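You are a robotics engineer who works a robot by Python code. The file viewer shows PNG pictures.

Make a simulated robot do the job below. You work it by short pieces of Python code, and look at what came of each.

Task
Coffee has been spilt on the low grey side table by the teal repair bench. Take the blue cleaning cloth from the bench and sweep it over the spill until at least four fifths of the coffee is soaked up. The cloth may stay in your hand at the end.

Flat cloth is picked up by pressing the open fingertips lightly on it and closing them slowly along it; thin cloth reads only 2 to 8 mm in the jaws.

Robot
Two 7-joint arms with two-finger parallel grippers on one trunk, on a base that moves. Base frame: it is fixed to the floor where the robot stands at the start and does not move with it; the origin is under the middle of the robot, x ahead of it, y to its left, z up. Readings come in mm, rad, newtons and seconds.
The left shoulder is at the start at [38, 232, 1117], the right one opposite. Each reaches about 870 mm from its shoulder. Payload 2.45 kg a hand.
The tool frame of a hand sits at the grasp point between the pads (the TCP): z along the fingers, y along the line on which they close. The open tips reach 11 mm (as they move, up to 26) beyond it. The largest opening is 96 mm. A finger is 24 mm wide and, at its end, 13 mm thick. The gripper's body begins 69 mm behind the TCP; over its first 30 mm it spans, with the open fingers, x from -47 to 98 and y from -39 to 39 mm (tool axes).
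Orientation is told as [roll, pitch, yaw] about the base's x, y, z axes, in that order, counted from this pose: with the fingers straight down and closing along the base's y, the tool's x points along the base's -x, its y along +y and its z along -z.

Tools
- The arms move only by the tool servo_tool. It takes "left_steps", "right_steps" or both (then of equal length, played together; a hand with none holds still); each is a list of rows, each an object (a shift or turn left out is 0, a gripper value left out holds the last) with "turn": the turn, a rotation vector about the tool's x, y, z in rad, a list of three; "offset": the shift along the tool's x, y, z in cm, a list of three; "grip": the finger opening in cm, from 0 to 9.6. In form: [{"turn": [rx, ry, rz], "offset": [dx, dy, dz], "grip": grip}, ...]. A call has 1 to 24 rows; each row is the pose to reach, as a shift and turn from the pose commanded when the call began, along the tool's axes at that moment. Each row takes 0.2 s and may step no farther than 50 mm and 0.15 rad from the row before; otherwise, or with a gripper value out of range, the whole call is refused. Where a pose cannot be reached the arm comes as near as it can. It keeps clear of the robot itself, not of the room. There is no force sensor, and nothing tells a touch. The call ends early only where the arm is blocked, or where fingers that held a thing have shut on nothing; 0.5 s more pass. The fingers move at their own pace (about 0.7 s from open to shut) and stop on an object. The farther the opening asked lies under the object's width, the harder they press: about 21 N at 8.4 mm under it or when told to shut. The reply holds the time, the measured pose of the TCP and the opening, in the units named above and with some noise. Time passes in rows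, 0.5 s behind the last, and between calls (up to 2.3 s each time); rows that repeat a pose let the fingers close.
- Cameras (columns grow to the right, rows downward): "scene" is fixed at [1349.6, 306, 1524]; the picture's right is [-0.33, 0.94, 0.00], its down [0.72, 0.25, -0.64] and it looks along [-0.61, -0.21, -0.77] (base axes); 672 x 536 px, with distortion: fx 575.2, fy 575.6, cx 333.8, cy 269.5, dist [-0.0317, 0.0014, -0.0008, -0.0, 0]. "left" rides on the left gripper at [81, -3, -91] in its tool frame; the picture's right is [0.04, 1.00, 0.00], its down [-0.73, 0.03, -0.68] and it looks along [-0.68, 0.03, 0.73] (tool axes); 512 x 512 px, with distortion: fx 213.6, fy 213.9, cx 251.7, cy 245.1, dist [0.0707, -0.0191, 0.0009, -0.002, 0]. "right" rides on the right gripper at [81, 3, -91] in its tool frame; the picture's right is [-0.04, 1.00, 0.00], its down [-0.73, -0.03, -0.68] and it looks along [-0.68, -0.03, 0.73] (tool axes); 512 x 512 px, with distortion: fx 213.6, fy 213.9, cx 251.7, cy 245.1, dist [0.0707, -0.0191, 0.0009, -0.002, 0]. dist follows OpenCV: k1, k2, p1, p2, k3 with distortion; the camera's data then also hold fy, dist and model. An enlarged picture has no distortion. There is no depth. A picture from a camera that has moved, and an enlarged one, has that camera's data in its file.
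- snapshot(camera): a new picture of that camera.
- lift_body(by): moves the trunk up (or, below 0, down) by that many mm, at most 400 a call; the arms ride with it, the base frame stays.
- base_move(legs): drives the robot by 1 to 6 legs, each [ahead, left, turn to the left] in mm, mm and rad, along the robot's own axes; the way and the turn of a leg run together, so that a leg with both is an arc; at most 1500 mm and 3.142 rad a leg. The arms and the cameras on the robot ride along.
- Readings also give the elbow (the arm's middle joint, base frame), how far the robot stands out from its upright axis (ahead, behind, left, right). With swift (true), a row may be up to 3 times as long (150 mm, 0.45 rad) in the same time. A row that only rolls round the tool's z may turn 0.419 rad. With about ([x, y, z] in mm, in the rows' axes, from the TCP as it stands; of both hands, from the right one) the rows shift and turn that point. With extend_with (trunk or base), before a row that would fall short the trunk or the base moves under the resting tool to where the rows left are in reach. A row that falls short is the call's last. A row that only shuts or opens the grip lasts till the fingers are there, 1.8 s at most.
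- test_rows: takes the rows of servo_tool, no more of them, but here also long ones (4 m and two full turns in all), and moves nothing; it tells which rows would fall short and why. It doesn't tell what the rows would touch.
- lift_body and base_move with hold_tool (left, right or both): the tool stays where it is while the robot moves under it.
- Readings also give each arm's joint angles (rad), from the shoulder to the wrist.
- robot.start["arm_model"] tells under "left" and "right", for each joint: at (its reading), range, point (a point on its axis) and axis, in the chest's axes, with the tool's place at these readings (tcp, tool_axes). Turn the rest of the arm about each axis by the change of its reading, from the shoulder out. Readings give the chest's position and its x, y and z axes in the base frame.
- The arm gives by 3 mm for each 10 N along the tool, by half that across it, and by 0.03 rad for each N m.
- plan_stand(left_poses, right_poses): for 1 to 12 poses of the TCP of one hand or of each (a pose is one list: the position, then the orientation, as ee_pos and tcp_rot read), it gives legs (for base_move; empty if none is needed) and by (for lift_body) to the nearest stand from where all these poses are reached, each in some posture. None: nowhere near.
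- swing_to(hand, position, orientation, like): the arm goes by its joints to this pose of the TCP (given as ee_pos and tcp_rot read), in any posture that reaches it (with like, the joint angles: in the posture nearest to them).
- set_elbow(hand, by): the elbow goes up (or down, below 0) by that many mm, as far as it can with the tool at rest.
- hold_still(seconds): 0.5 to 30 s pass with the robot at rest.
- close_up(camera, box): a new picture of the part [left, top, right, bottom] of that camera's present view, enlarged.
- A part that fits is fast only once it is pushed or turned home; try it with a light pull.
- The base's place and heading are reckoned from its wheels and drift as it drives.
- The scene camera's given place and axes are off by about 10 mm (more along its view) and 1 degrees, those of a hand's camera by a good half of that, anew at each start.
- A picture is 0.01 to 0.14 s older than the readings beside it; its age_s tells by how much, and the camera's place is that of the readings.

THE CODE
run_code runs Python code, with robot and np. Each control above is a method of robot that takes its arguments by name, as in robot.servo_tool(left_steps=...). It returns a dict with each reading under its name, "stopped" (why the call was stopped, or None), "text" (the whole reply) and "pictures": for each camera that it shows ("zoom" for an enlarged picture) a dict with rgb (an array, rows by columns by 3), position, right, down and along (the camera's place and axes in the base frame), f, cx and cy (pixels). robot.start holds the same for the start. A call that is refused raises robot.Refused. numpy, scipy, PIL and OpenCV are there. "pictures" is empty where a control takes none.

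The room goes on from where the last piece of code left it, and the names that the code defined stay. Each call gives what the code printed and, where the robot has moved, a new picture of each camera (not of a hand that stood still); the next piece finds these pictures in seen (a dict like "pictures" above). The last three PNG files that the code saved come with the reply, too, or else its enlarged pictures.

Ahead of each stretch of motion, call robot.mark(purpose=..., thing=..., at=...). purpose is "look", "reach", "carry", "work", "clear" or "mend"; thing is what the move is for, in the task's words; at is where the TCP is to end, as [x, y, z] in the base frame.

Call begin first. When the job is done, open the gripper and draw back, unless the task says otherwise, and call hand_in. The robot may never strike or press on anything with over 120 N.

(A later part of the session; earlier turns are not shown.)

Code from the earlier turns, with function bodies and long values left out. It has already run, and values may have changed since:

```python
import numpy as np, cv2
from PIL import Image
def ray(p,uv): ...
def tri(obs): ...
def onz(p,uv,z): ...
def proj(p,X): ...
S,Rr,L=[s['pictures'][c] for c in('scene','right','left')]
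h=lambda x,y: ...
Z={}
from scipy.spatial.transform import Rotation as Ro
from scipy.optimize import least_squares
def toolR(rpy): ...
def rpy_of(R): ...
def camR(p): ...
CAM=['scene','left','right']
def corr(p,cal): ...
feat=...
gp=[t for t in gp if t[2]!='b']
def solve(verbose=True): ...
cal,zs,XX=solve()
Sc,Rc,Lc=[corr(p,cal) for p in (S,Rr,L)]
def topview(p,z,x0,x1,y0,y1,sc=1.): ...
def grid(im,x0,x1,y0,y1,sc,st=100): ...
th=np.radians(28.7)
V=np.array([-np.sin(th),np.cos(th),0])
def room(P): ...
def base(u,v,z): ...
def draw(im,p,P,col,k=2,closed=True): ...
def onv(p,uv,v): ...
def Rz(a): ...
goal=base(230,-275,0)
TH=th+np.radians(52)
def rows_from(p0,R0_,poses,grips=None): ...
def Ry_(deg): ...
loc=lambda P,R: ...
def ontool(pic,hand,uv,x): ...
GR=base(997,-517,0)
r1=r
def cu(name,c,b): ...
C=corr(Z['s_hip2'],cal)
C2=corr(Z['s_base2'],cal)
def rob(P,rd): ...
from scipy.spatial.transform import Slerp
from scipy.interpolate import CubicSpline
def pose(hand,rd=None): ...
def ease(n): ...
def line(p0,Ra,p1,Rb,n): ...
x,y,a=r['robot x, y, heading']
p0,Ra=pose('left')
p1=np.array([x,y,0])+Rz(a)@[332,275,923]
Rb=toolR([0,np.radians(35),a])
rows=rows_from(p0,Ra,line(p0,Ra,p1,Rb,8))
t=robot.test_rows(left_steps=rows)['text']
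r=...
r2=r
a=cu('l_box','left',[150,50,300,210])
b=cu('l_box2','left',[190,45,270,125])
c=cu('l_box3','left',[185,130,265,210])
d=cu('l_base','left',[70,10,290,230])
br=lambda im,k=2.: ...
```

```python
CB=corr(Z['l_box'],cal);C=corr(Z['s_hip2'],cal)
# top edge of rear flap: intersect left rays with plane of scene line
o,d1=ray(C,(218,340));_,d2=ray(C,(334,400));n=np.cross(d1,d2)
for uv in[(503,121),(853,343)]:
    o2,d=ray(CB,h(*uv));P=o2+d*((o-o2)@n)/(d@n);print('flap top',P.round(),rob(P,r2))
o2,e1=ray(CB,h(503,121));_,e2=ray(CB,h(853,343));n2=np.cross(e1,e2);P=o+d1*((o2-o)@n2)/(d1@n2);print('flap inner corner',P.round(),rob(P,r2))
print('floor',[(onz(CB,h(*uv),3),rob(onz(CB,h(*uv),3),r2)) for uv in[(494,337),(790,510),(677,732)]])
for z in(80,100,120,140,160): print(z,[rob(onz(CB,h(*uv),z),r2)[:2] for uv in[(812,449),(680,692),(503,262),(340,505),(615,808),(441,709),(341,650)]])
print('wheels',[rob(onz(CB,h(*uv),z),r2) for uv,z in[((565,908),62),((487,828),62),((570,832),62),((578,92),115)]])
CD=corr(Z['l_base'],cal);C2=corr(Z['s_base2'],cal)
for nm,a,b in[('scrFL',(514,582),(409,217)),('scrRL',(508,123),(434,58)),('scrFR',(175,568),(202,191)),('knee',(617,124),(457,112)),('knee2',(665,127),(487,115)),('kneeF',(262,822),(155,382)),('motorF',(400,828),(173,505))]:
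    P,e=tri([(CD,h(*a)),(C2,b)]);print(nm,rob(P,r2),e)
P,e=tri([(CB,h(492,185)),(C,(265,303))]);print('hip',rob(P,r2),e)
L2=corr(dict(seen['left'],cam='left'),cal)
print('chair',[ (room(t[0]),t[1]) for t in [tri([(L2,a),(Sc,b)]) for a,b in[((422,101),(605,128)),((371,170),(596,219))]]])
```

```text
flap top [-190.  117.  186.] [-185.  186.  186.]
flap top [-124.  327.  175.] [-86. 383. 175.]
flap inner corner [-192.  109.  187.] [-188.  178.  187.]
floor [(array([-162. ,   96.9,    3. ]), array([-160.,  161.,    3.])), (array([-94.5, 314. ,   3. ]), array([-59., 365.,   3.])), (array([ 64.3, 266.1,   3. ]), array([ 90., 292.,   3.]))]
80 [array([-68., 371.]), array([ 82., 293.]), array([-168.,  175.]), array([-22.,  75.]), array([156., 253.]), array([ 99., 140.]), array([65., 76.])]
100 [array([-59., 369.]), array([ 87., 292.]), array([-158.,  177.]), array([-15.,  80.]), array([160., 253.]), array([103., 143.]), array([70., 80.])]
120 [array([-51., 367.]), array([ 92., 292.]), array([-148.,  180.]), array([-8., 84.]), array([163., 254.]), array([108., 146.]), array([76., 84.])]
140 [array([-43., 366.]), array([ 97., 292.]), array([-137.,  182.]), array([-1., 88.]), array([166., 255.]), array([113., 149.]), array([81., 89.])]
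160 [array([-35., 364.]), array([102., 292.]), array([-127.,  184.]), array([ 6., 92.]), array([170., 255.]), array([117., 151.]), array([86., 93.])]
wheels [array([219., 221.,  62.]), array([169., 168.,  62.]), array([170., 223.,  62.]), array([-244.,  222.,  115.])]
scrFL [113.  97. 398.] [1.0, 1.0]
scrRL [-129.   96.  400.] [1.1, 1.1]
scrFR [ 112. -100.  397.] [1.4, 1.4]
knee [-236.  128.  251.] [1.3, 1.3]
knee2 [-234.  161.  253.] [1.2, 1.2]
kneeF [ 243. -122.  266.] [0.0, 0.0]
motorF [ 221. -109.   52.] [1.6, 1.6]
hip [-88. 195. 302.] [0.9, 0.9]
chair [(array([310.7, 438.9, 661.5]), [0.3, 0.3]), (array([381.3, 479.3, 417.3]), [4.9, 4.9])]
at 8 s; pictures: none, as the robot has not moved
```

```python
x,y,a=r['robot x, y, heading'];q0=np.array([x,y,a])
def R2(a):return np.array([[np.cos(a),-np.sin(a)],[np.sin(a),np.cos(a)]])
def tf(q,P):return np.array(P,float)@R2(q[2]).T+q[:2]
def Vmat(t):return np.eye(2) if abs(t)<1e-6 else np.array([[np.sin(t),-(1-np.cos(t))],[1-np.cos(t),np.sin(t)]])/t
def step(q,l,f=1.):l=np.array(l)*f;return np.r_[q[:2]+R2(q[2])@Vmat(l[2])@l[:2],q[2]+l[2]]
def legto(q,g):t=g[2]-q[2];return np.r_[np.linalg.solve(Vmat(t),R2(-q[2])@(g[:2]-q[:2])),t]
rect=lambda x0,x1,y0,y1:np.array([[x0,y0],[x1,y0],[x1,y1],[x0,y1]],float)
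def sd(A,B):
    f=lambda A,B:min(-cv2.pointPolygonTest(A.astype('f4'),(float(p[0]),float(p[1])),True) for p in B)
    return min(f(A,B),f(B,A))
boxbb=tf(q0,[(-188,178),(-86,383),(170,255),(68,50)]);boxb=tf(q0,[(-160,165),(-59,369),(87,292),(-15,80)])
tleg=rect(383,427,-130,-86)@R2(th).T
wheels={'fl':rect(168,272,165,225),'rl':rect(-272,-168,165,225),'fr':rect(168,272,-225,-165),'rr':rect(-272,-168,-225,-165),'fll':rect(195,255,100,165),'frl':rect(195,255,-165,-100),'rll':rect(-255,-195,100,165)}
G=np.r_[goal[:2],TH]
for l1 in[(-20,-50,0),(-25,-70,0),(-25,-90,.1),(-25,-110,.2),(-20,-130,.3)]:
    q1=step(q0,l1);l2=legto(q1,G)
    qs=[step(q0,l1,f) for f in np.linspace(0,1,6)]+[step(q1,l2,f) for f in np.linspace(0,1,16)[1:]]
    print(l1,l2.round(3))
    for k in('fl','rl'):print('  ',k,[int(sd(tf(q,wheels[k]),boxbb)) for q in qs],[int(sd(tf(q,wheels[k]),boxb)) for q in qs[:8]])
    print('   tleg',min(sd(tf(q,w),tleg) for q in qs for w in list(wheels.values())+[rect(-160,145,-118,118)]),'elbow v',min(tf(q,[[320,-414]])[0]@V[:2] for q in qs),'wheel v',min((tf(q,w)@V[:2]).min() for q in qs for w in wheels.values()))
```

```text
(-20, -50, 0) [ 213.072 -275.282    1.247]
   fl [11, 12, 13, 14, 15, 15, 14, 12, 11, 11, 11, 12, 13, 15, 17, 20, 23, 27, 31, 30, 26] [102, 102, 103, 104, 104, 105, 103, 102]
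   rl [-13, -15, -11, -7, -3, 2, 33, 62, 90, 117, 142, 165, 186, 205, 222, 236, 248, 257, 265, 274, 283] [7, 11, 16, 19, 23, 27, 38, 63]
   tleg 34.0327938692752 elbow v -589.1226599211845 wheel v -627.8627569293016
(-25, -70, 0) [ 229.881 -261.064    1.247]
   fl [11, 13, 15, 16, 18, 20, 19, 18, 17, 17, 17, 18, 19, 20, 22, 24, 27, 30, 33, 31, 26] [102, 103, 105, 106, 108, 109, 108, 107]
   rl [-13, -14, -9, -4, 8, 22, 51, 79, 106, 131, 155, 176, 196, 214, 229, 242, 253, 261, 267, 275, 283] [7, 12, 17, 22, 28, 34, 54, 80]
   tleg 34.0327938692752 elbow v -605.0483535522302 wheel v -627.8627569293016
(-25, -90, 0.1) [ 224.509 -249.035    1.147]
   fl [11, 9, 8, 7, 6, 6, 6, 6, 7, 9, 10, 12, 14, 17, 19, 22, 26, 29, 33, 30, 26] [102, 99, 98, 96, 95, 95, 95, 96]
   rl [-13, -11, -2, 18, 42, 65, 90, 115, 138, 159, 179, 197, 214, 228, 240, 251, 259, 265, 270, 276, 283] [7, 16, 25, 34, 50, 70, 92, 115]
   tleg 34.0327938692752 elbow v -601.8074858119206 wheel v -628.3019307103591
(-25, -110, 0.2) [ 218.968 -236.745    1.047]
   fl [11, 6, 1, -1, -4, -6, -5, -3, 0, 1, 4, 7, 10, 13, 17, 20, 24, 28, 32, 29, 26] [102, 96, 91, 87, 84, 82, 83, 85]
   rl [-13, -7, 12, 44, 76, 107, 129, 149, 169, 186, 203, 217, 230, 242, 251, 259, 265, 269, 273, 278, 283] [7, 20, 33, 53, 80, 109, 129, 149]
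   tleg 34.0327938692752 elbow v -598.2607856081228 wheel v -628.7266098768775
(-20, -130, 0.3) [ 209.065 -221.179    0.947]
   fl [11, 3, -2, -8, -11, -14, -11, -8, -5, -2, 1, 4, 8, 12, 16, 20, 24, 28, 31, 28, 26] [102, 93, 86, 81, 77, 74, 77, 80]
   rl [-13, -4, 28, 68, 107, 146, 164, 180, 196, 210, 223, 235, 245, 253, 260, 266, 270, 272, 275, 279, 283] [7, 22, 41, 72, 109, 146, 163, 179]
   tleg 34.0327938692752 elbow v -592.801246289114 wheel v -629.0462227680542
at 8 s; pictures: none, as the robot has not moved
```

```python
goal=base(240,-288,0);G=np.r_[goal[:2],TH]
l1=(-22.,-60.,0.);l2=legto(step(q0,l1),G);print(l2)
robot.mark(purpose='reach',thing='blue cleaning cloth',at=[float(GR[0]),float(GR[1]),758.])
r=robot.base_move(legs=[list(l1),l2.tolist()]);print(r['text'],G)
```

```text
[ 227.40691339 -284.17867789    1.24748071]
time: 12.6
left_ee_pos: [128.5, 230.0, 924.4]
left_tcp_rot: [-0.002, 0.612, 1.412]
left_width: 96.0
left_joint angles: [1.354, 1.033, -1.258, 2.004, 1.984, -2.009, 1.087]
left_elbow: [-117.1, 167.3, 1068.0]
right_ee_pos: [627.0, 342.9, 970.2]
right_tcp_rot: [-0.003, 0.001, 1.415]
right_width: 96.0
right_joint angles: [1.367, 0.635, -0.969, 1.703, 1.37, -2.014, 0.949]
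right_elbow: [810.4, 114.2, 1050.4]
trunk travel left (down, up): [-286.0, 281.0]
robot x, y, heading: [349.4, -141.3, 1.416]
stands out: [572.0, 311.0, 587.0, 496.0]
chest position: [352.3, -115.8, 1117.7]
chest axes: [[0.1543, 0.9837, -0.0925], [-0.9879, 0.155, -0.0006], [0.0138, 0.0914, 0.9957]]
cut short: leg 2 [ 348.81944655 -137.36445576    1.40848071]
at 13 s; pictures: scene, right, left
```

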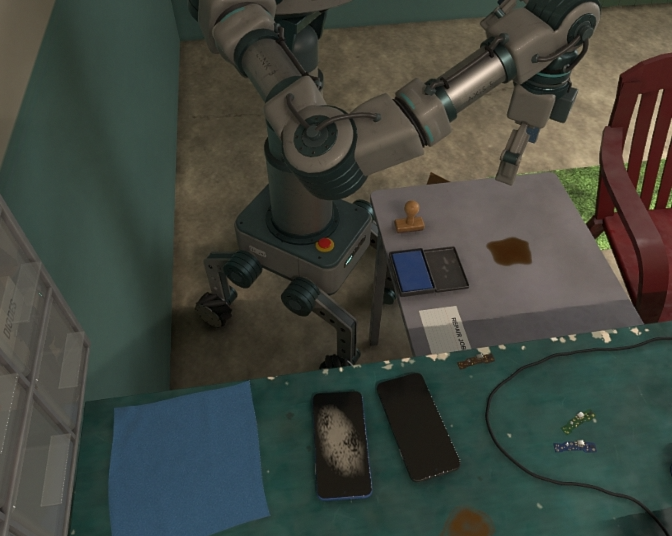

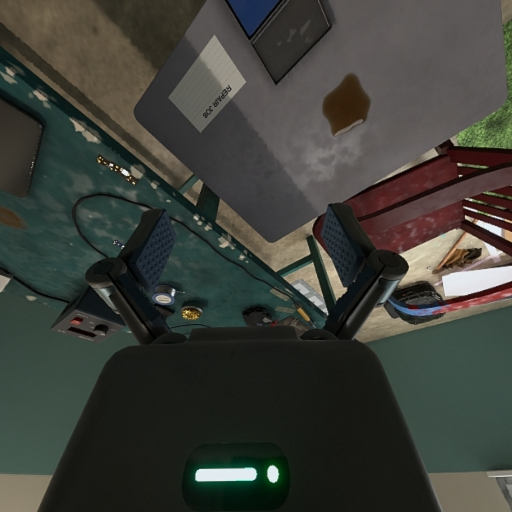

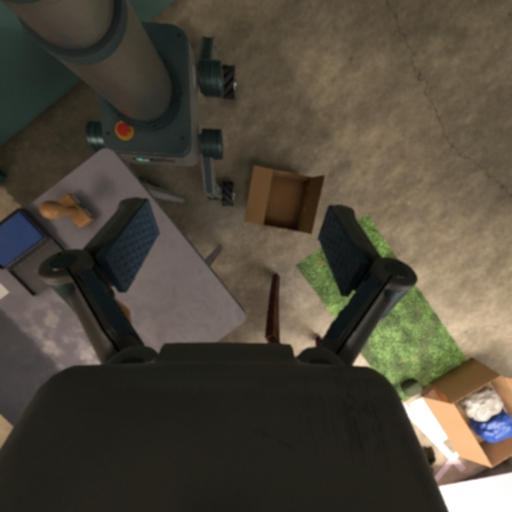

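```python
r3=r
a=cu('r3_card','right',[160,0,310,150]);b=cu('r3_b','right',[0,50,200,250]);c=cu('s3_h','scene',[460,90,580,186]);d=cu('s3_box','scene',[395,115,507,205]);e=cu('r3_sp','right',[295,55,395,155])
def ov(p,k=1.6):
    C=corr(p,cal);im=br(p['rgb'],k)
    for n,X in XX.items():
        u=proj(C,X)[0]
        if 0<u[0]<im.shape[1] and 0<u[1]<im.shape[0]:
            cv2.drawMarker(im,tuple(int(round(t)) for t in u),(255,0,0),0,7,1);print(n,u.round(1))
    return im
Image.fromarray(np.hstack([ov(a),ov(b)])).save('a.png');Image.fromarray(br(np.hstack([c['rgb'],d['rgb']]),1.6)).save('b.png')
C=corr(c,cal);p,R=pose('right');print(proj(C,np.array([p+R@[sx*12,sy*55,10.6] for sx in(-1,1) for sy in(-1,1)])))
```

```text
card1 [162.4 105. ]
card2 [269.3 259.3]
card3 [  4.2 309.2]
card4 [111.9 426.3]
p3 [281.3 112.3]
lid [381.  137.5]
card3 [401.9 105.5]
card4 [484.5 195.4]
c1 [191.9 413. ]
c2 [ 77.5 308.2]
c3 [217.2 297.7]
c5 [392. 373.]
usb [276.8 297.5]
[[336.85072394 511.52777153]
 [457.30513881 273.34323964]
 [245.56853315 480.88440584]
 [371.41141022 246.82216251]]
at 13 s; pictures: a.png, b.png
```

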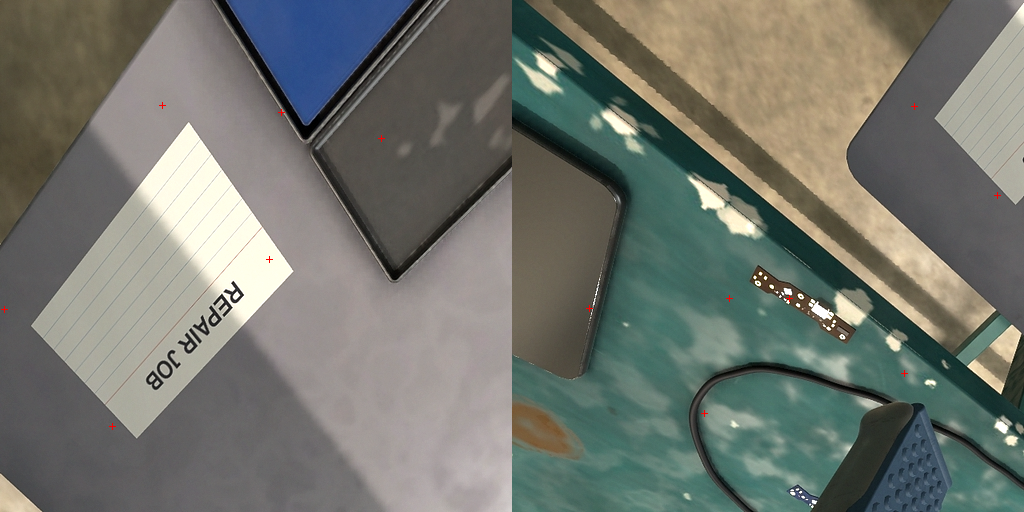

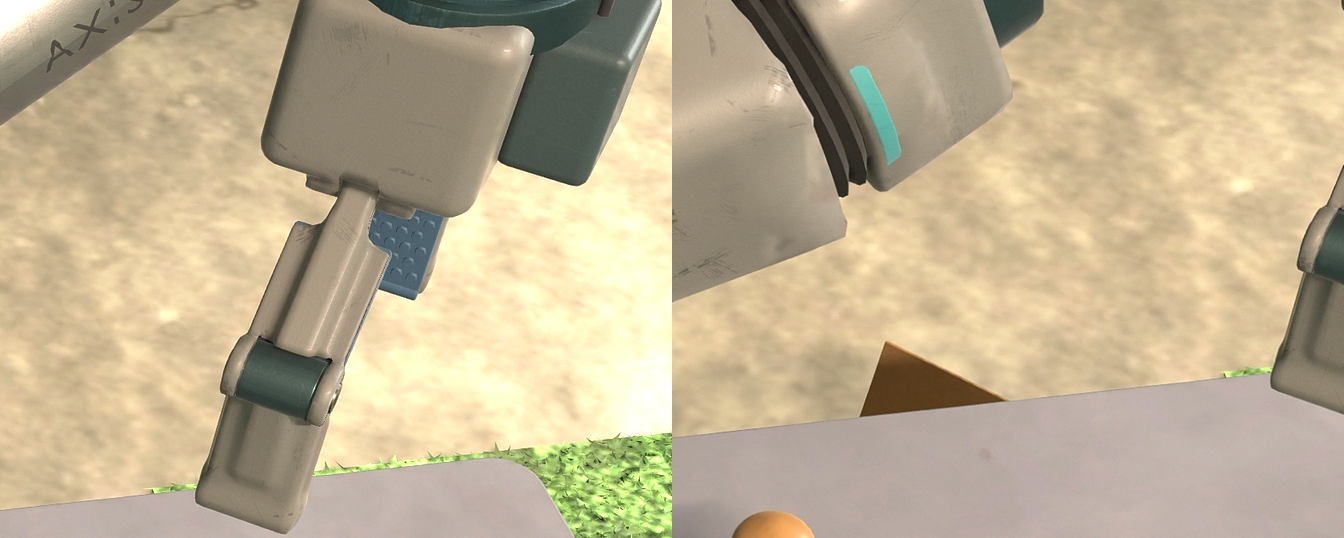

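```python
for n,a,uv in[('card1','r3_card',(188.5,122)),('card2','r3_card',(293.5,270.5)),('card3','r3_card',(30.5,325.5)),('card4','r3_card',(136.5,438)),('p3','r3_card',(308,127)),('lid','r3_card',(404,149)),('c1','r3_b',(734-512,424)),('c2','r3_b',(626-512,325)),('usb','r3_b',(821-512,310)),('c5','r3_b',(930-512,383)),('c4','r3_b',(549-512,87))]:
    feat[n][1].append((a,uv))
gp.append(('s3_h','right','t',-1,1,(416,299)))
DC=np.array([349.4,-141.3,0])
def o2w(P,D): return Rz(D[2])@(np.array(P)-DC)+DC+[D[0],D[1],0]
def w2o(P,D): return Rz(-D[2])@(np.array(P)-DC-[D[0],D[1],0])+DC
def corrw(p,cal,D):
    q=corr(p,cal)
    if p['cam']!='scene' and p['rd']['time']>12:
        q['position']=o2w(q['position'],D)
        for k in('right','down','along'):q[k]=Rz(D[2])@q[k]
    return q
def solve(verbose=True):
    names=list(feat);planes=sorted({feat[n][0] for n in names if feat[n][0]})
    X0=np.array([XX[n] if n in XX else tri([(corr(Z[a],cal),uv) for a,uv in feat[n][1]])[0] for n in names])
    z0=[np.mean([X0[i,2] for i,n in enumerate(names) if feat[n][0]==pl]) for pl in planes]
    x0=np.r_[np.concatenate([cal[c] for c in CAM]),[13,61,-36,12,48,11],np.zeros(3),z0,X0.ravel()]
    def un(x):
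        return {c:x[6*i:6*i+6] for i,c in enumerate(CAM)},x[18:24],x[24:27],dict(zip(planes,x[27:27+len(planes)])),x[27+len(planes):].reshape(-1,3)
    def res(x,det=False):
        cal,g,D,zs,X=un(x);r=[];out=[]
        used={a for n in names for a,_ in feat[n][1]}|{t[0] for t in gp}
        C={a:corrw(Z[a],cal,D) for a in used}
        for c in CAM:
            k=1 if c=='scene' else .6
            r+=list(cal[c][:3]/(np.array([8,8,15])*k))+list(cal[c][3:]/(0.014*k))
        r+=[(g[3]-11)/1.5,(g[4]-48)/.5,(g[5]-10.5)/1.]
        for i,n in enumerate(names):
            pl,ob=feat[n]
            if pl: r.append((X[i,2]-zs[pl])/.3)
            for a,uv in ob:
                e=proj(C[a],X[i])[0]-uv;r+=list(e/max(1.,C[a]['f']*0.0014));out.append((n,a,e.round(1)))
        for a,hd,k,sx,sy,uv in gp:
            t={'h':[g[0]*sx,g[1]*sy,g[2]],'t':[g[3]*sx,g[4]*sy,g[5]]}[k]
            rd=Z[a]['rd'];P=np.array(rd[hd+'_ee_pos'])+toolR(rd[hd+'_tcp_rot'])@t
            if rd['time']>12:P=o2w(P,D)
            e=proj(C[a],P)[0]-uv;r+=list(e/3.);out.append((hd+k,a,e.round(1)))
        return out if det else np.array(r)
    o=least_squares(res,x0,x_scale='jac',loss='soft_l1')
    cal_,g,D,zs,X=un(o.x);sd=np.sqrt(np.diag(np.linalg.pinv(o.jac.T@o.jac)))
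    print({c:v.round(4) for c,v in cal_.items()},g.round(1),'D',D,zs,sd[24:27+len(planes)],o.cost)
    print([e for e in res(o.x,True) if np.abs(e[2]).max()>2.5])
    return cal_,D,zs,dict(zip(names,X))
cal,D,zs,XX=solve()
zb,zt=zs['b'],zs['t']
C=corr(Z['s_cl'],cal);cc=[onz(C,uv,zb+1) for uv in[(122,167),(509,86),(567,474)]];print([room(c) for c in cc],room((cc[0]+cc[2])/2))
def spillmask(im):
    im=im.astype(float);return (im[...,0]>1.9*im[...,2]+4)&(im[...,0]>1.25*im[...,1])
for nm in('r3_sp','s_pad'):
    C=corrw(Z[nm],cal,D);m=spillmask(Z[nm]['rgb']).astype('u1');cs=max(cv2.findContours(m,0,1)[0],key=len)[:,0]
    SP=np.array([room(onz(C,uv,zt)) for uv in cs[::4]]);print(SP.min(0),SP.max(0),SP.mean(0),cv2.contourArea(SP[:,:2].astype('f4')))
C=corrw(Z['r3_card'],cal,D);print('lid corner',room(onz(C,(394,281),zt+6)),'card',room(XX['card2']),room(XX['card4']))
print('shoulder',room(o2w(DC+Rz(1.416)@[38,-232,1117],D)),'hand',room(o2w(r['right_ee_pos'],D)))
```

```text
{'scene': array([ 2.0347,  8.06  , 19.3   , -0.0121, -0.0091, -0.0097]), 'left': array([ 6.4869,  6.0329,  5.4259,  0.0042,  0.0009, -0.0013]), 'right': array([ 1.5126,  4.6338, -7.3294, -0.0058,  0.0082, -0.0009])} [ 13.3  61.1 -36.1  12.1  48.5  10.6] D [ 1.65005316 -3.20659094 -0.01860672] {'b': np.float64(737.498659955811), 'p': np.float64(592.1091043659305), 't': np.float64(578.7711120109554)} [1.43556664 1.15340115 0.00229783 1.40805573 1.39947731 1.4524056 ] 29.026798657395815
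[('c4', 's_b', array([4.2, 1.1])), ('c4', 'r_b', array([ 3.8, -0.8])), ('c4', 'l_b', array([ 5.1, -0.9])), ('c4', 'r3_b', array([-4.4, -0.8])), ('leftt', 's_l', array([-0.1, -2.7])), ('lefth', 'l_f2', array([-0. ,  2.6])), ('rightt', 's3_h', array([1.4, 2.6]))]
[array([ 911.8, -634.4,  738.5]), array([ 896. , -437.7,  738.5]), array([1094.9, -424. ,  738.5])] [1003.3 -529.2  738.5]
[549.5  77.  578.8] [621.6 163.  578.8] [583.83191489 117.19946809 578.8       ] 4637.4399896252435
[ 399.6 -107.1  578.8] [494.2 -40.5 578.8] [456.3776699  -69.75436893 578.8       ] 3799.994699554518
lid corner [666.3   1.4 584.8] card [704.4 -36.3 578.8] [831.2 -36.6 578.8]
shoulder [ 443.5 -410.5 1117. ] hand [719.9 -12.8 970.2]
at 13 s; pictures: none, as the robot has not moved
```

```python
def W(u,v,z): return w2o(base(u,v,z),D)
def RW(deg): return toolR([0,0,th+np.radians(deg)-D[2]])
def rm(P): return room(o2w(P,D))
def curve(pts,Ra,Rb,n):
    pts=np.array(pts);d=np.r_[0,np.cumsum(np.linalg.norm(np.diff(pts,axis=0),axis=1))];cs=CubicSpline(d/d[-1],pts,bc_type='natural')
    sl=Slerp([0,1],Ro.from_matrix([Ra,Rb]));return [(cs(t),sl(min(t,1)).as_matrix()) for t in ease(n)]
cmd=pose('right')
def go(ps,grips=None,test=True):
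    global r,cmd
    rows=rows_from(cmd[0],cmd[1],ps,grips)
    if test:
        t=robot.test_rows(right_steps=rows)['text']
        if 'every row' not in t: print('NOT MOVED',t);return False
    r=robot.servo_tool(right_steps=rows);cmd=(np.array(ps[-1][0]),ps[-1][1])
    print('t',r['time'],'stopped',r['stopped'],'cmd',rm(cmd[0]),'is',rm(r['right_ee_pos']),'rot',r['right_tcp_rot'],rpy_of(cmd[1]).round(3),'w',r['right_width'],'elbow',rm(r['right_elbow']),'q',r['right_joint angles'],'chest',r['chest position'])
    print(r['text'].splitlines()[-1]);return True
robot.mark(purpose='reach',thing='blue cleaning cloth',at=W(998,-510,757).tolist())
n=16
ps=curve([cmd[0],W(850,-240,875),W(972,-465,808)],cmd[1],RW(2),n)
go(ps,[None]*8+[90,84,78,72]+[None]*4)
```

```text
Traceback (most recent call last):
  File "code23", line 21, in <module>
    go(ps,[None]*8+[90,84,78,72]+[None]*4)
    ~~^^^^^^^^^^^^^^^^^^^^^^^^^^^^^^^^^^^^
  File "code23", line 15, in go
    r=robot.servo_tool(right_steps=rows);cmd=(np.array(ps[-1][0]),ps[-1][1])
Refused: row 7 steps farther than a row can; nothing moved
at 13 s; pictures: scene
```

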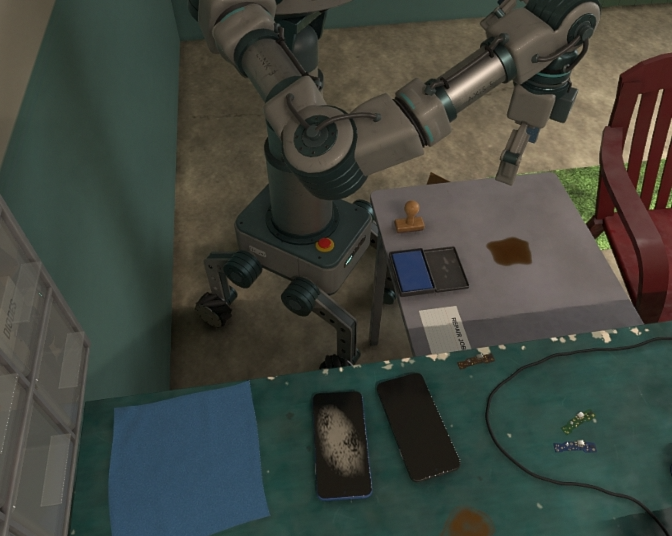

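```python
n=19
ps=curve([cmd[0],W(850,-240,875),W(972,-465,808)],cmd[1],RW(2),n)
go(ps,[None]*10+[90,84,78,72]+[None]*5)
```

```text
t 17.5 stopped None cmd [ 972. -465.  808.] is [ 970.5 -466.2  809.4] rot [0.001, 0.004, 0.553] [0.    0.    0.554] w 72.2 elbow [ 717.7 -623.1 1127.3] q [1.005, 1.676, -1.297, 1.447, 1.689, -1.204, 0.62] chest [356.2, -117.6, 1118.7]
chest axes: [[0.1545, 0.9838, -0.0912], [-0.9879, 0.1552, 0.0016], [0.0157, 0.0898, 0.9958]]
at 18 s; pictures: scene, right
```

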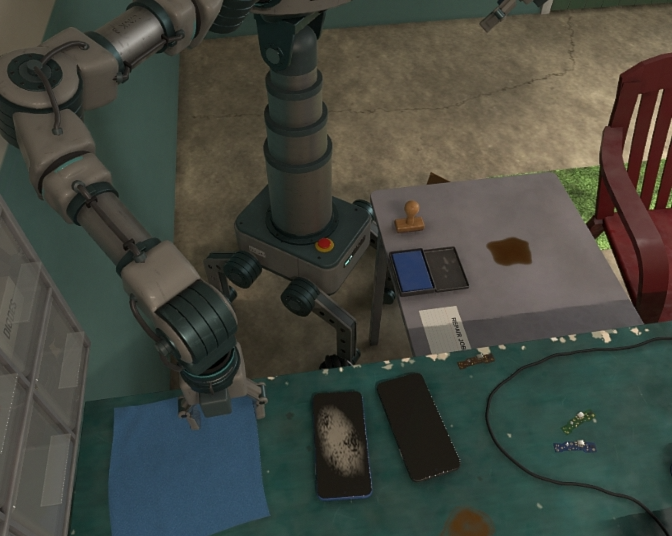

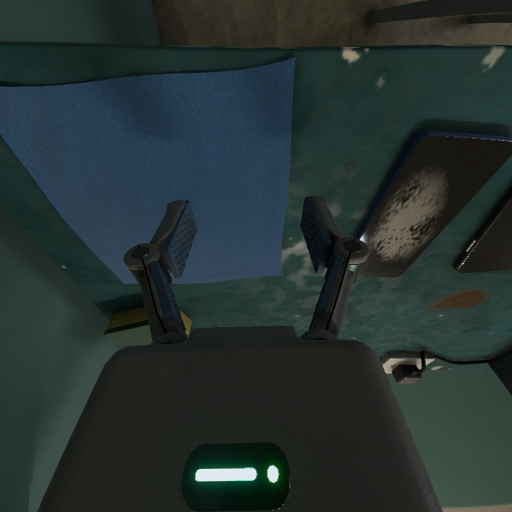

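```python
r4=r
a=cu('r4_a','right',[270,30,400,160]);b=cu('r4_b','right',[100,200,320,420]);c=cu('s4_w','scene',[40,230,290,430])
Image.fromarray(br(np.hstack([a['rgb'],b['rgb']]),1.8)).save('a.png')
C=corr(c,cal);im=br(c['rgb'],1.7);Sc=corr(S,cal)
for uv,z in[((128,310),1040),((140,335),1020),((165,365),1010),((122,270),1060)]:
    P=onz(Sc,uv,z)
    for d,col in[((0,0,0),(0,255,0)),((28,-38,-52),(255,0,0))]:
        cv2.drawMarker(im,tuple(proj(C,P+base(*d))[0].round().astype(int).tolist()),col,0,9,1)
    print(room(P))
Image.fromarray(im).save('b.png')
```

```text
[ 968.9 -528.  1040. ]
[ 986.5 -520.5 1020. ]
[1018.8 -497.1 1010. ]
[ 933.2 -531.  1060. ]
at 18 s; pictures: a.png, b.png
```

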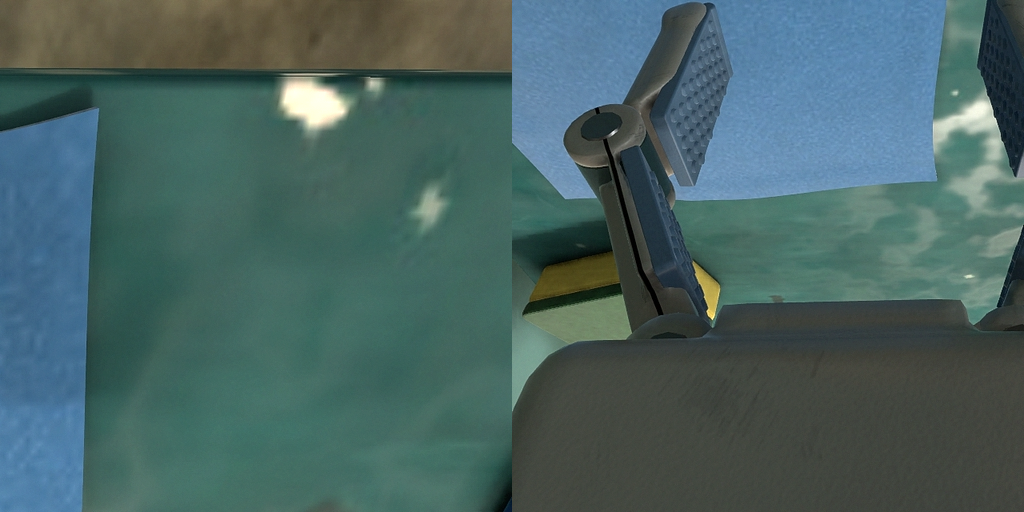

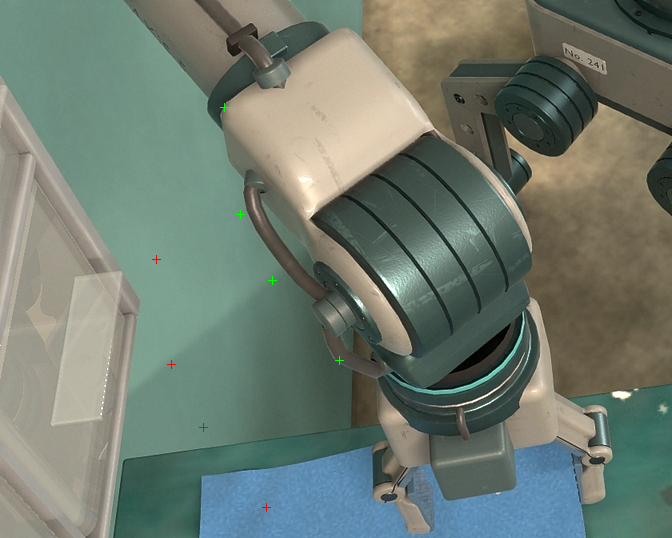

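```python
feat['clB']=(None,[('s_cl',(509,86)),('r4_a',(99,108))])
feat['ch1']=('b',[('s_cl',(615,95)),('r4_a',(429,207))])
feat['ch2']=('b',[('s_cl',(571,79.5)),('r4_a',(312,103))])
feat['clC'][1].append(('r4_b',(937-512,180)))
feat['c4']=('b',feat['c4'][1][:3])
cal,D,zs,XX=solve();zb,zt=zs['b'],zs['t']
for n in('clA','clB','clC','ch1','ch2'):print(n,room(XX[n]),tri([(corrw(Z[a],cal,D),uv) for a,uv in feat[n][1]]))
ext=lambda w:11+np.sqrt(52.3**2-(w/2+13-24)**2)-37
C=corr(Z['r4_b'],cal);p,R=pose('right');o,d=ray(C,(601-512,125));o=R.T@(o-p);d=R.T@d;H=o+d*(13.3-o[0])/d[0];print('hinge',H,'ext',H[2]+47.1,ext(72))
```

```text
{'scene': array([ 2.3602,  5.4935, 19.3985, -0.0145, -0.0093, -0.0097]), 'left': array([ 6.3314,  5.8071,  5.8288,  0.0025,  0.002 , -0.0009]), 'right': array([ 1.3523,  4.5055, -6.8092, -0.0065,  0.0092, -0.    ])} [ 13.1  61.  -35.8  12.1  48.4  10.6] D [ 3.56519307 -3.93062717 -0.01659992] {'b': np.float64(738.4031055934737), 'p': np.float64(592.335763829139), 't': np.float64(579.1615892135676)} [1.10916522 0.96763452 0.00184643 1.33039058 1.35109238 1.37054301] 16.143961335514454
[('rightt', 's3_h', array([0.2, 6.3]))]
clA [ 911.8 -634.2  739.7] (array([1104.3, -118.4,  739.7]), [0.1, 0.1])
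clB [ 896.9 -437.4  741.1] (array([996.8,  47. , 741.1]), [0.0, 0.0])
clC [1095.1 -423.6  740.6] (array([1164. ,  154.3,  740.6]), [0.1, 0.0, 0.0])
ch1 [ 909.1 -382.6  738.4] (array([981.4, 100.7, 738.7]), [0.3, 0.3])
ch2 [ 896.4 -405.2  738.4] (array([980.9,  75.1, 738.2]), [0.1, 0.1])
hinge [ 13.3        -48.76266353 -25.83926474] ext 21.260735258947655 19.937892855463012
at 18 s; pictures: none, as the robot has not moved
```

```python
gu,gv=1000,-503
Rg=cmd[1]
c0=rm(cmd[0]);print(c0)
ps=[(W(*p),Rg) for p in[(c0[0]+5,c0[1]-7,805),(986,-484,797),(995,-497,786),(1000,-503,774),(gu,gv,765),(gu,gv,760.5),(gu,gv,758)]]
go(ps)
a=cu('r5','right',[110,130,390,330]);b=cu('s5','scene',[60,300,300,536])
```

```text
[ 973.7 -465.1  808. ]
t 19.3 stopped None cmd [1000. -503.  758.] is [ 999.3 -502.9  760.7] rot [0.001, 0.002, 0.553] [0.    0.    0.554] w 72.3 elbow [ 729.6 -610.2 1106.8] q [0.939, 1.593, -1.358, 1.215, 1.78, -1.101, 0.435] chest [355.8, -117.8, 1118.8]
chest axes: [[0.1545, 0.9838, -0.0909], [-0.9879, 0.1553, 0.0012], [0.0153, 0.0896, 0.9959]]
at 19 s; pictures: scene, right, 067_zoom.png, 068_zoom.png
```

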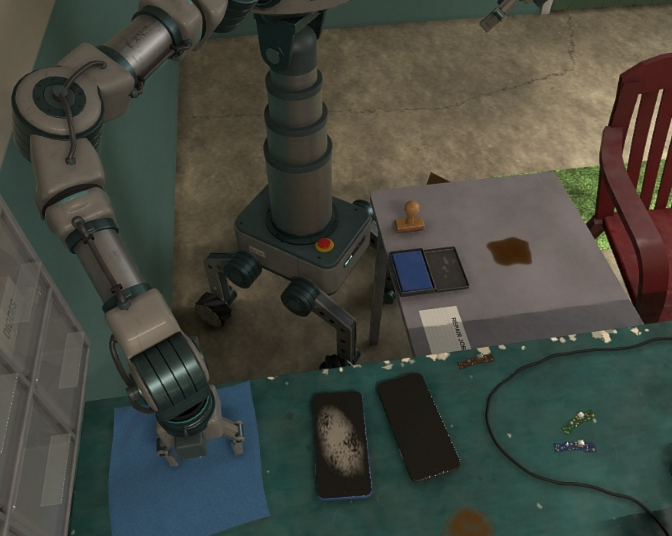

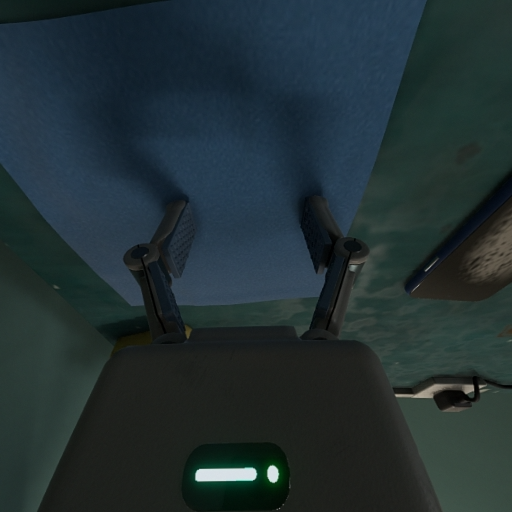

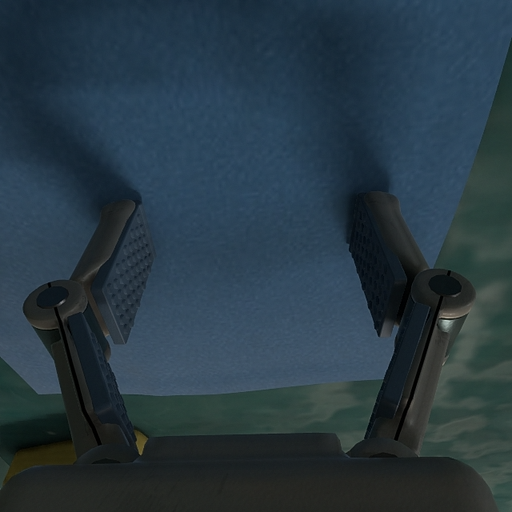

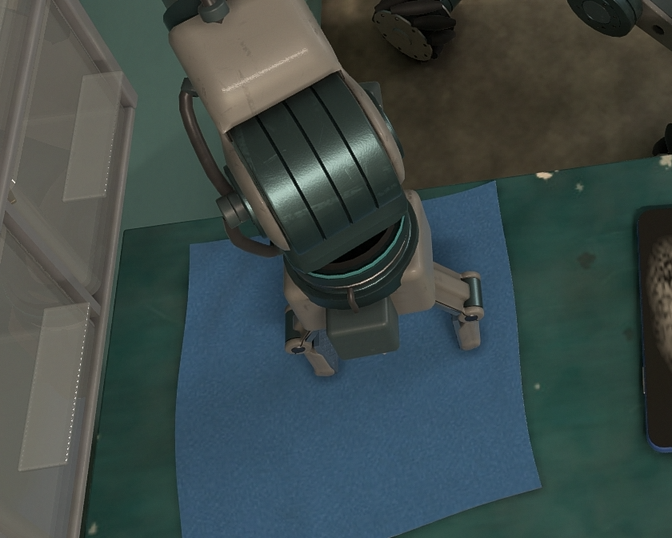

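```python
ws=[72,66,60,54,48,42,36,30,24,18,12,6,0,0,0]
ps=[(W(gu,gv,756.8+.85*(ext(ws[max(i-1,0)])-ext(72))),Rg) for i in range(len(ws))]
go(ps,[None]+ws[1:])
a=cu('r6','right',[110,130,390,330]);b=cu('s6','scene',[60,300,300,536])
```

```text
t 28.3 stopped None cmd [1000.  -503.   761.2] is [ 999.6 -504.1  767.2] rot [0.002, -0.003, 0.553] [0.    0.    0.554] w 6.8 elbow [ 728.6 -608.6 1108.1] q [0.939, 1.599, -1.349, 1.216, 1.778, -1.11, 0.433] chest [353.2, -118.3, 1118.5]
chest axes: [[0.1547, 0.9838, -0.0904], [-0.9879, 0.1553, -0.0003], [0.0137, 0.0894, 0.9959]]
at 28 s; pictures: scene, right, 072_zoom.png, 073_zoom.png
```

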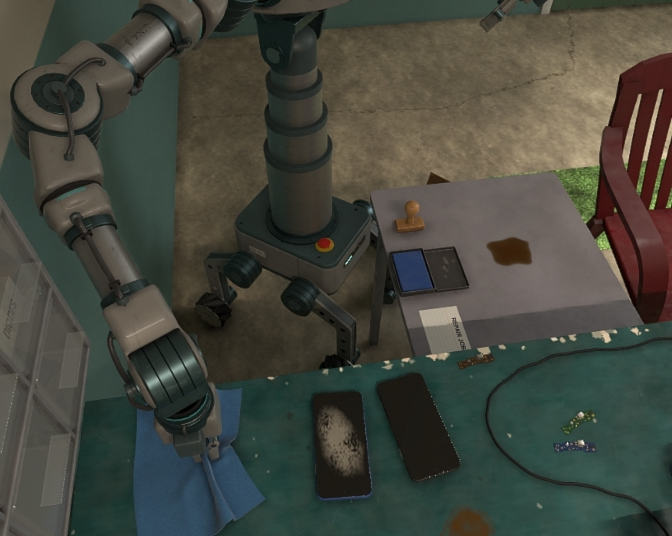

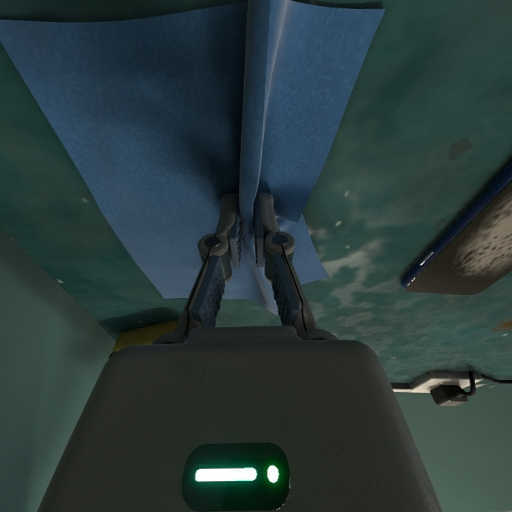

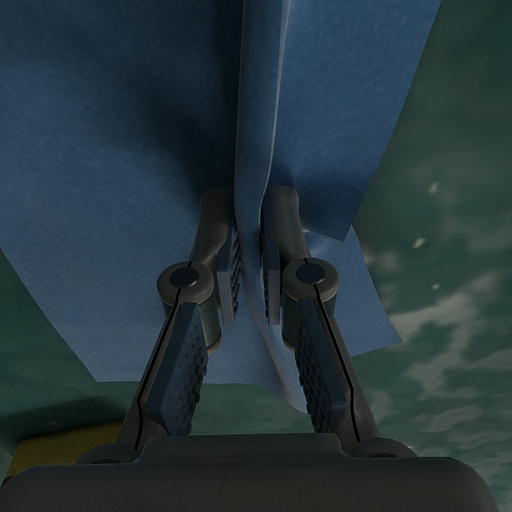

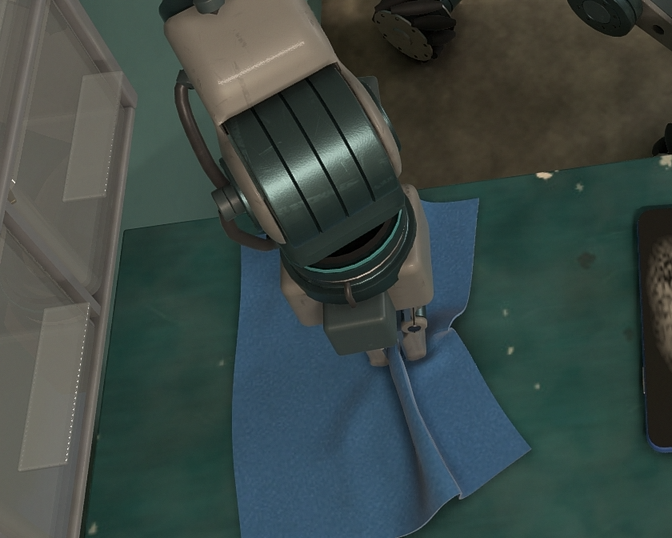

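```python
robot.mark(purpose='carry',thing='blue cleaning cloth',at=W(715,122,780).tolist())
pts_=np.array([cmd[0],W(997,-480,812),W(980,-425,880),W(905,-270,935),W(790,-50,920),W(715,122,880)])
n=24
d=np.r_[0,np.cumsum(np.linalg.norm(np.diff(pts_,axis=0),axis=1))];cs=CubicSpline(d/d[-1],pts_,bc_type='natural')
vel=np.minimum(1,np.minimum((np.arange(n)+1)/5,(n-np.arange(n))/4));tt=np.cumsum(vel)/vel.sum()
sm=lambda x:np.clip(x,0,1)**2*(3-2*np.clip(x,0,1))
ps=[(cs(t),RW(2+88*(.5*sm((t-.1)/.9)+.5*np.clip((t-.1)/.9,0,1)))) for t in tt]
print(max(np.linalg.norm(ps[i+1][0]-ps[i][0]) for i in range(n-1)))
go(ps)
```

```text
38.532232216329156
t 34.1 stopped None cmd [715. 122. 880.] is [712.6 122.4 882.1] rot [0.001, -0.003, 2.087] [0.    0.    2.088] w 2.0 elbow [ 714.6 -200.4 1059.3] q [1.456, 0.307, -1.262, 1.129, 1.288, -1.698, 0.099] chest [351.7, -115.9, 1119.0]
chest axes: [[0.1546, 0.9836, -0.0927], [-0.9879, 0.1552, -0.0014], [0.013, 0.0918, 0.9957]]
at 34 s; pictures: scene, right
```

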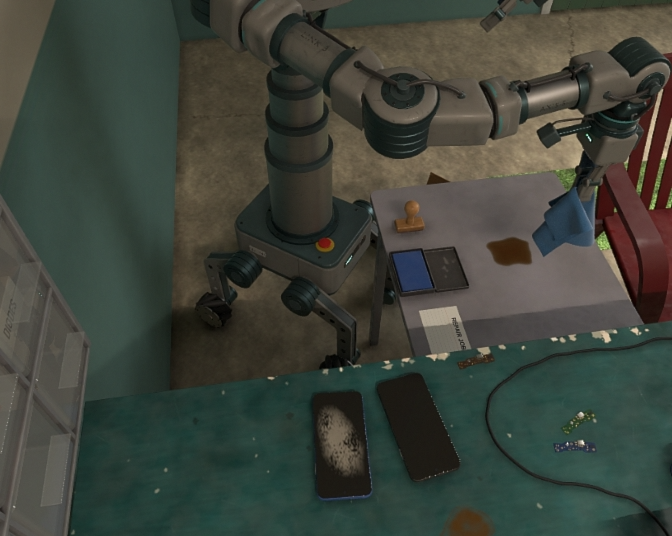

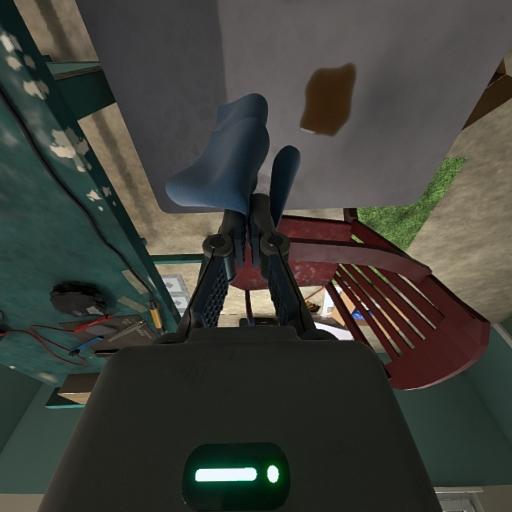

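```python
r=robot.lift_body(by=-110);print(r['text'])
print(rm(r['right_ee_pos']),rm(r['right_elbow']),rm(r['left_ee_pos']))
a=cu('r7','right',[130,60,390,320]);b=cu('s7','scene',[450,150,650,310])
```

```text
time: 37.5
left_ee_pos: [128.1, 228.4, 816.5]
left_tcp_rot: [-0.004, 0.608, 1.411]
left_width: 96.0
left_joint angles: [1.431, 1.082, -1.185, 2.114, 2.009, -2.005, 1.15]
left_elbow: [-129.2, 183.2, 950.7]
right_ee_pos: [554.1, 455.7, 773.6]
right_tcp_rot: [0.001, -0.004, 2.087]
right_width: 2.0
right_joint angles: [1.367, 0.272, -0.878, 1.311, 0.979, -1.944, 0.098]
right_elbow: [708.2, 189.0, 881.9]
trunk travel left (down, up): [-176.0, 391.0]
robot x, y, heading: [349.5, -141.2, 1.416]
stands out: [672.0, 311.0, 598.0, 383.0]
chest position: [357.0, -86.8, 1008.3]
chest axes: [[0.1514, 0.9616, -0.229], [-0.9879, 0.1552, -0.0015], [0.0341, 0.2265, 0.9734]]
[713.1 120.7 773.6] [ 715.1 -187.3  881.9] [230.4 133.9 816.5]
at 39 s; pictures: scene, right, left, 079_zoom.png, 080_zoom.png
```

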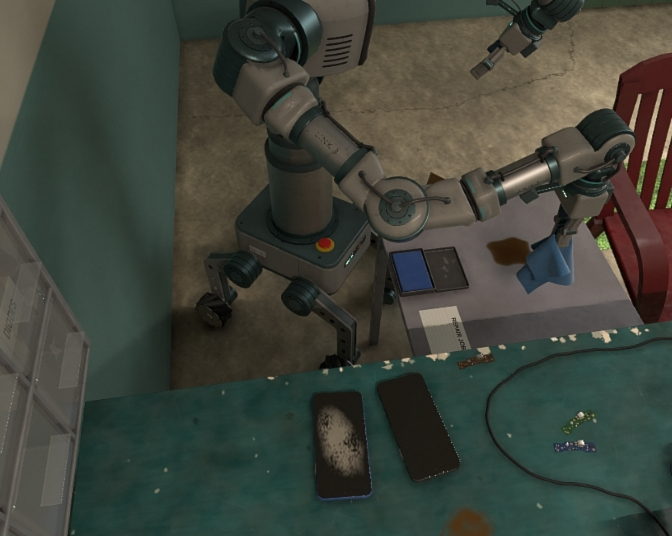

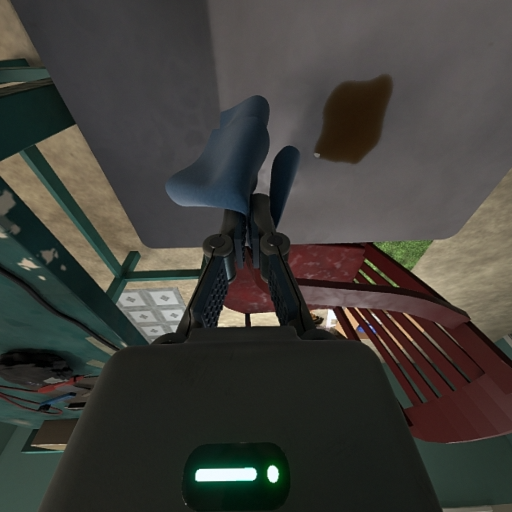

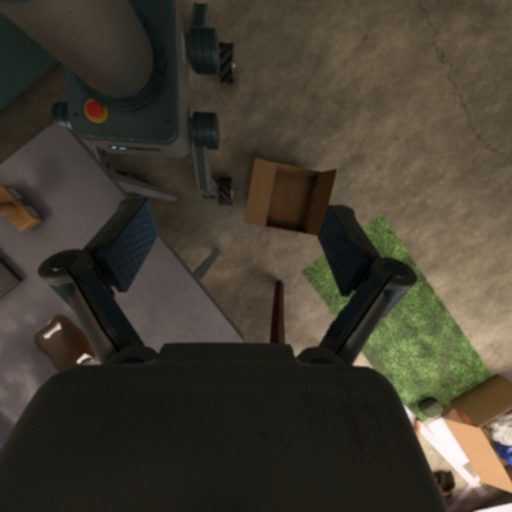

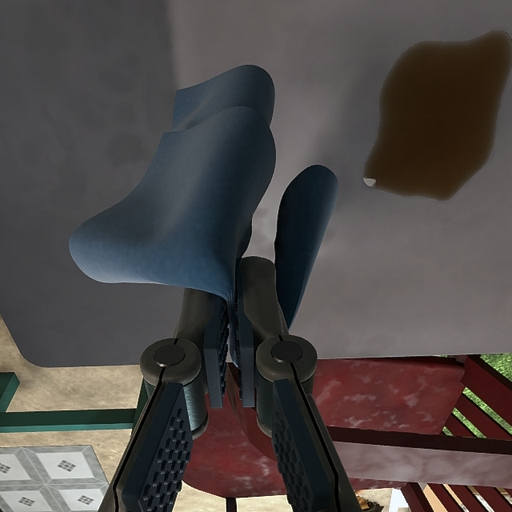

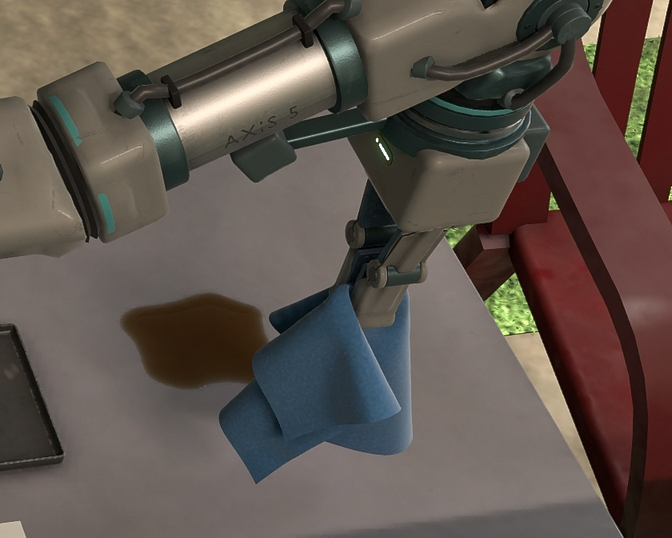

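```python
cmd=(cmd[0]+[0,0,-110],cmd[1])
robot.mark(purpose='work',thing='spilt coffee, with the blue cleaning cloth',at=W(652,126,613).tolist())
ps=curve([cmd[0],W(708,124,700),W(685,126,640),W(652,126,613)],cmd[1],cmd[1],11)
go(ps)
a=cu('r8','right',[60,0,440,380]);b=cu('s8','scene',[420,170,620,330])
```

```text
t 41.7 stopped None cmd [652. 126. 613.] is [651.3 125.3 614.8] rot [0.001, 0.0, 2.089] [0.    0.    2.088] w 2.4 elbow [ 683.3 -195.4  820.1] q [1.19, 0.229, -1.103, 1.255, 0.915, -1.635, 0.187] chest [356.8, -86.4, 1008.2]
chest axes: [[0.1515, 0.9614, -0.2295], [-0.9879, 0.1552, -0.0017], [0.034, 0.227, 0.9733]]
at 42 s; pictures: scene, right, 084_zoom.png, 085_zoom.png
```

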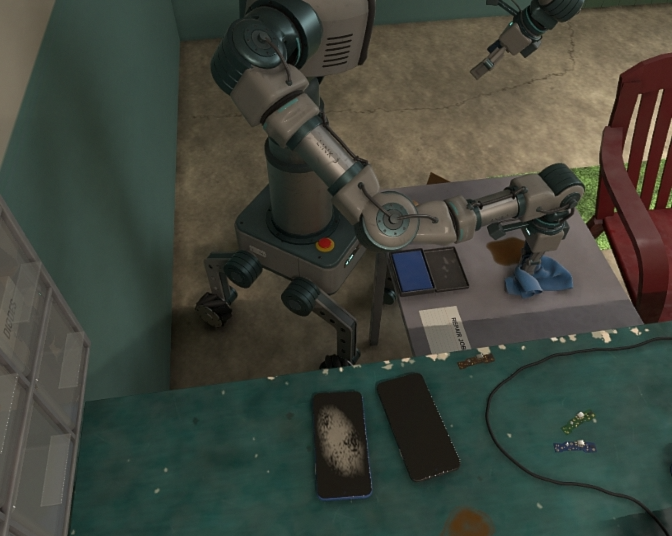

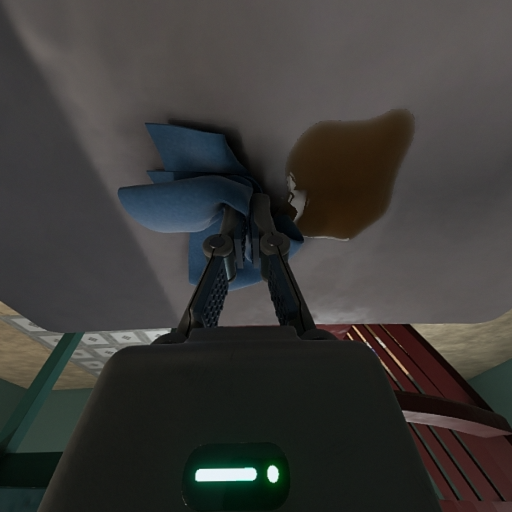

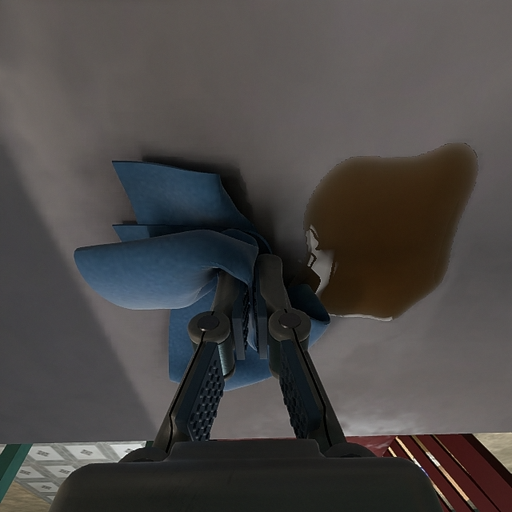

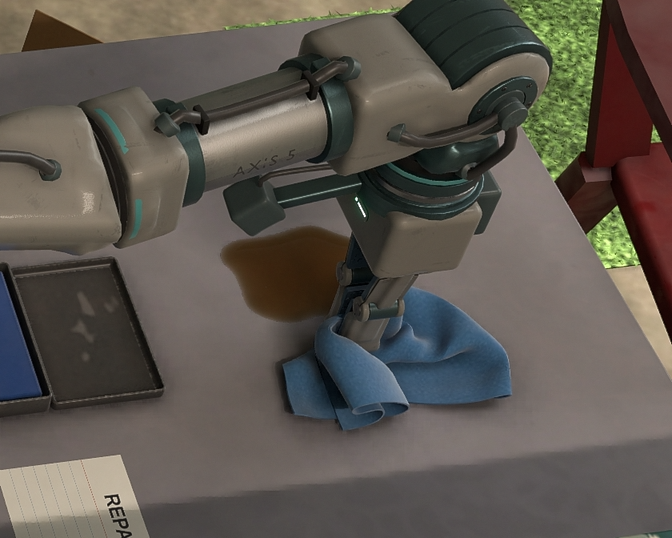

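```python
robot.mark(purpose='work',thing='spilt coffee, with the blue cleaning cloth',at=W(465,108,610).tolist())
def path(pts,n,R=None):
    pts=np.array(pts);d=np.r_[0,np.cumsum(np.linalg.norm(np.diff(pts,axis=0),axis=1))]
    from scipy.interpolate import PchipInterpolator
    cs=PchipInterpolator(d/d[-1],pts)
    vel=np.minimum(1,np.minimum((np.arange(n)+1)/2,(n-np.arange(n))/2));tt=np.cumsum(vel)/vel.sum()
    return [(cs(min(t,1)),cmd[1] if R is None else R) for t in tt]
go(path([cmd[0],W(625,116,610),W(560,110,610),W(465,108,610)],16))
a=cu('r9','right',[0,0,400,400]);b=cu('s9','scene',[420,150,620,310])
```

```text
t 45.5 stopped None cmd [465. 108. 610.] is [462.2 107.1 613.4] rot [0.003, 0.0, 2.089] [0.    0.    2.088] w 2.4 elbow [ 619.6 -171.7  782.8] q [1.072, 0.038, -1.223, 1.504, 0.808, -1.754, 0.586] chest [356.3, -87.4, 1008.1]
chest axes: [[0.1516, 0.9614, -0.2297], [-0.9879, 0.1552, -0.0024], [0.0333, 0.2273, 0.9733]]
at 46 s; pictures: scene, right, 089_zoom.png, 090_zoom.png
```

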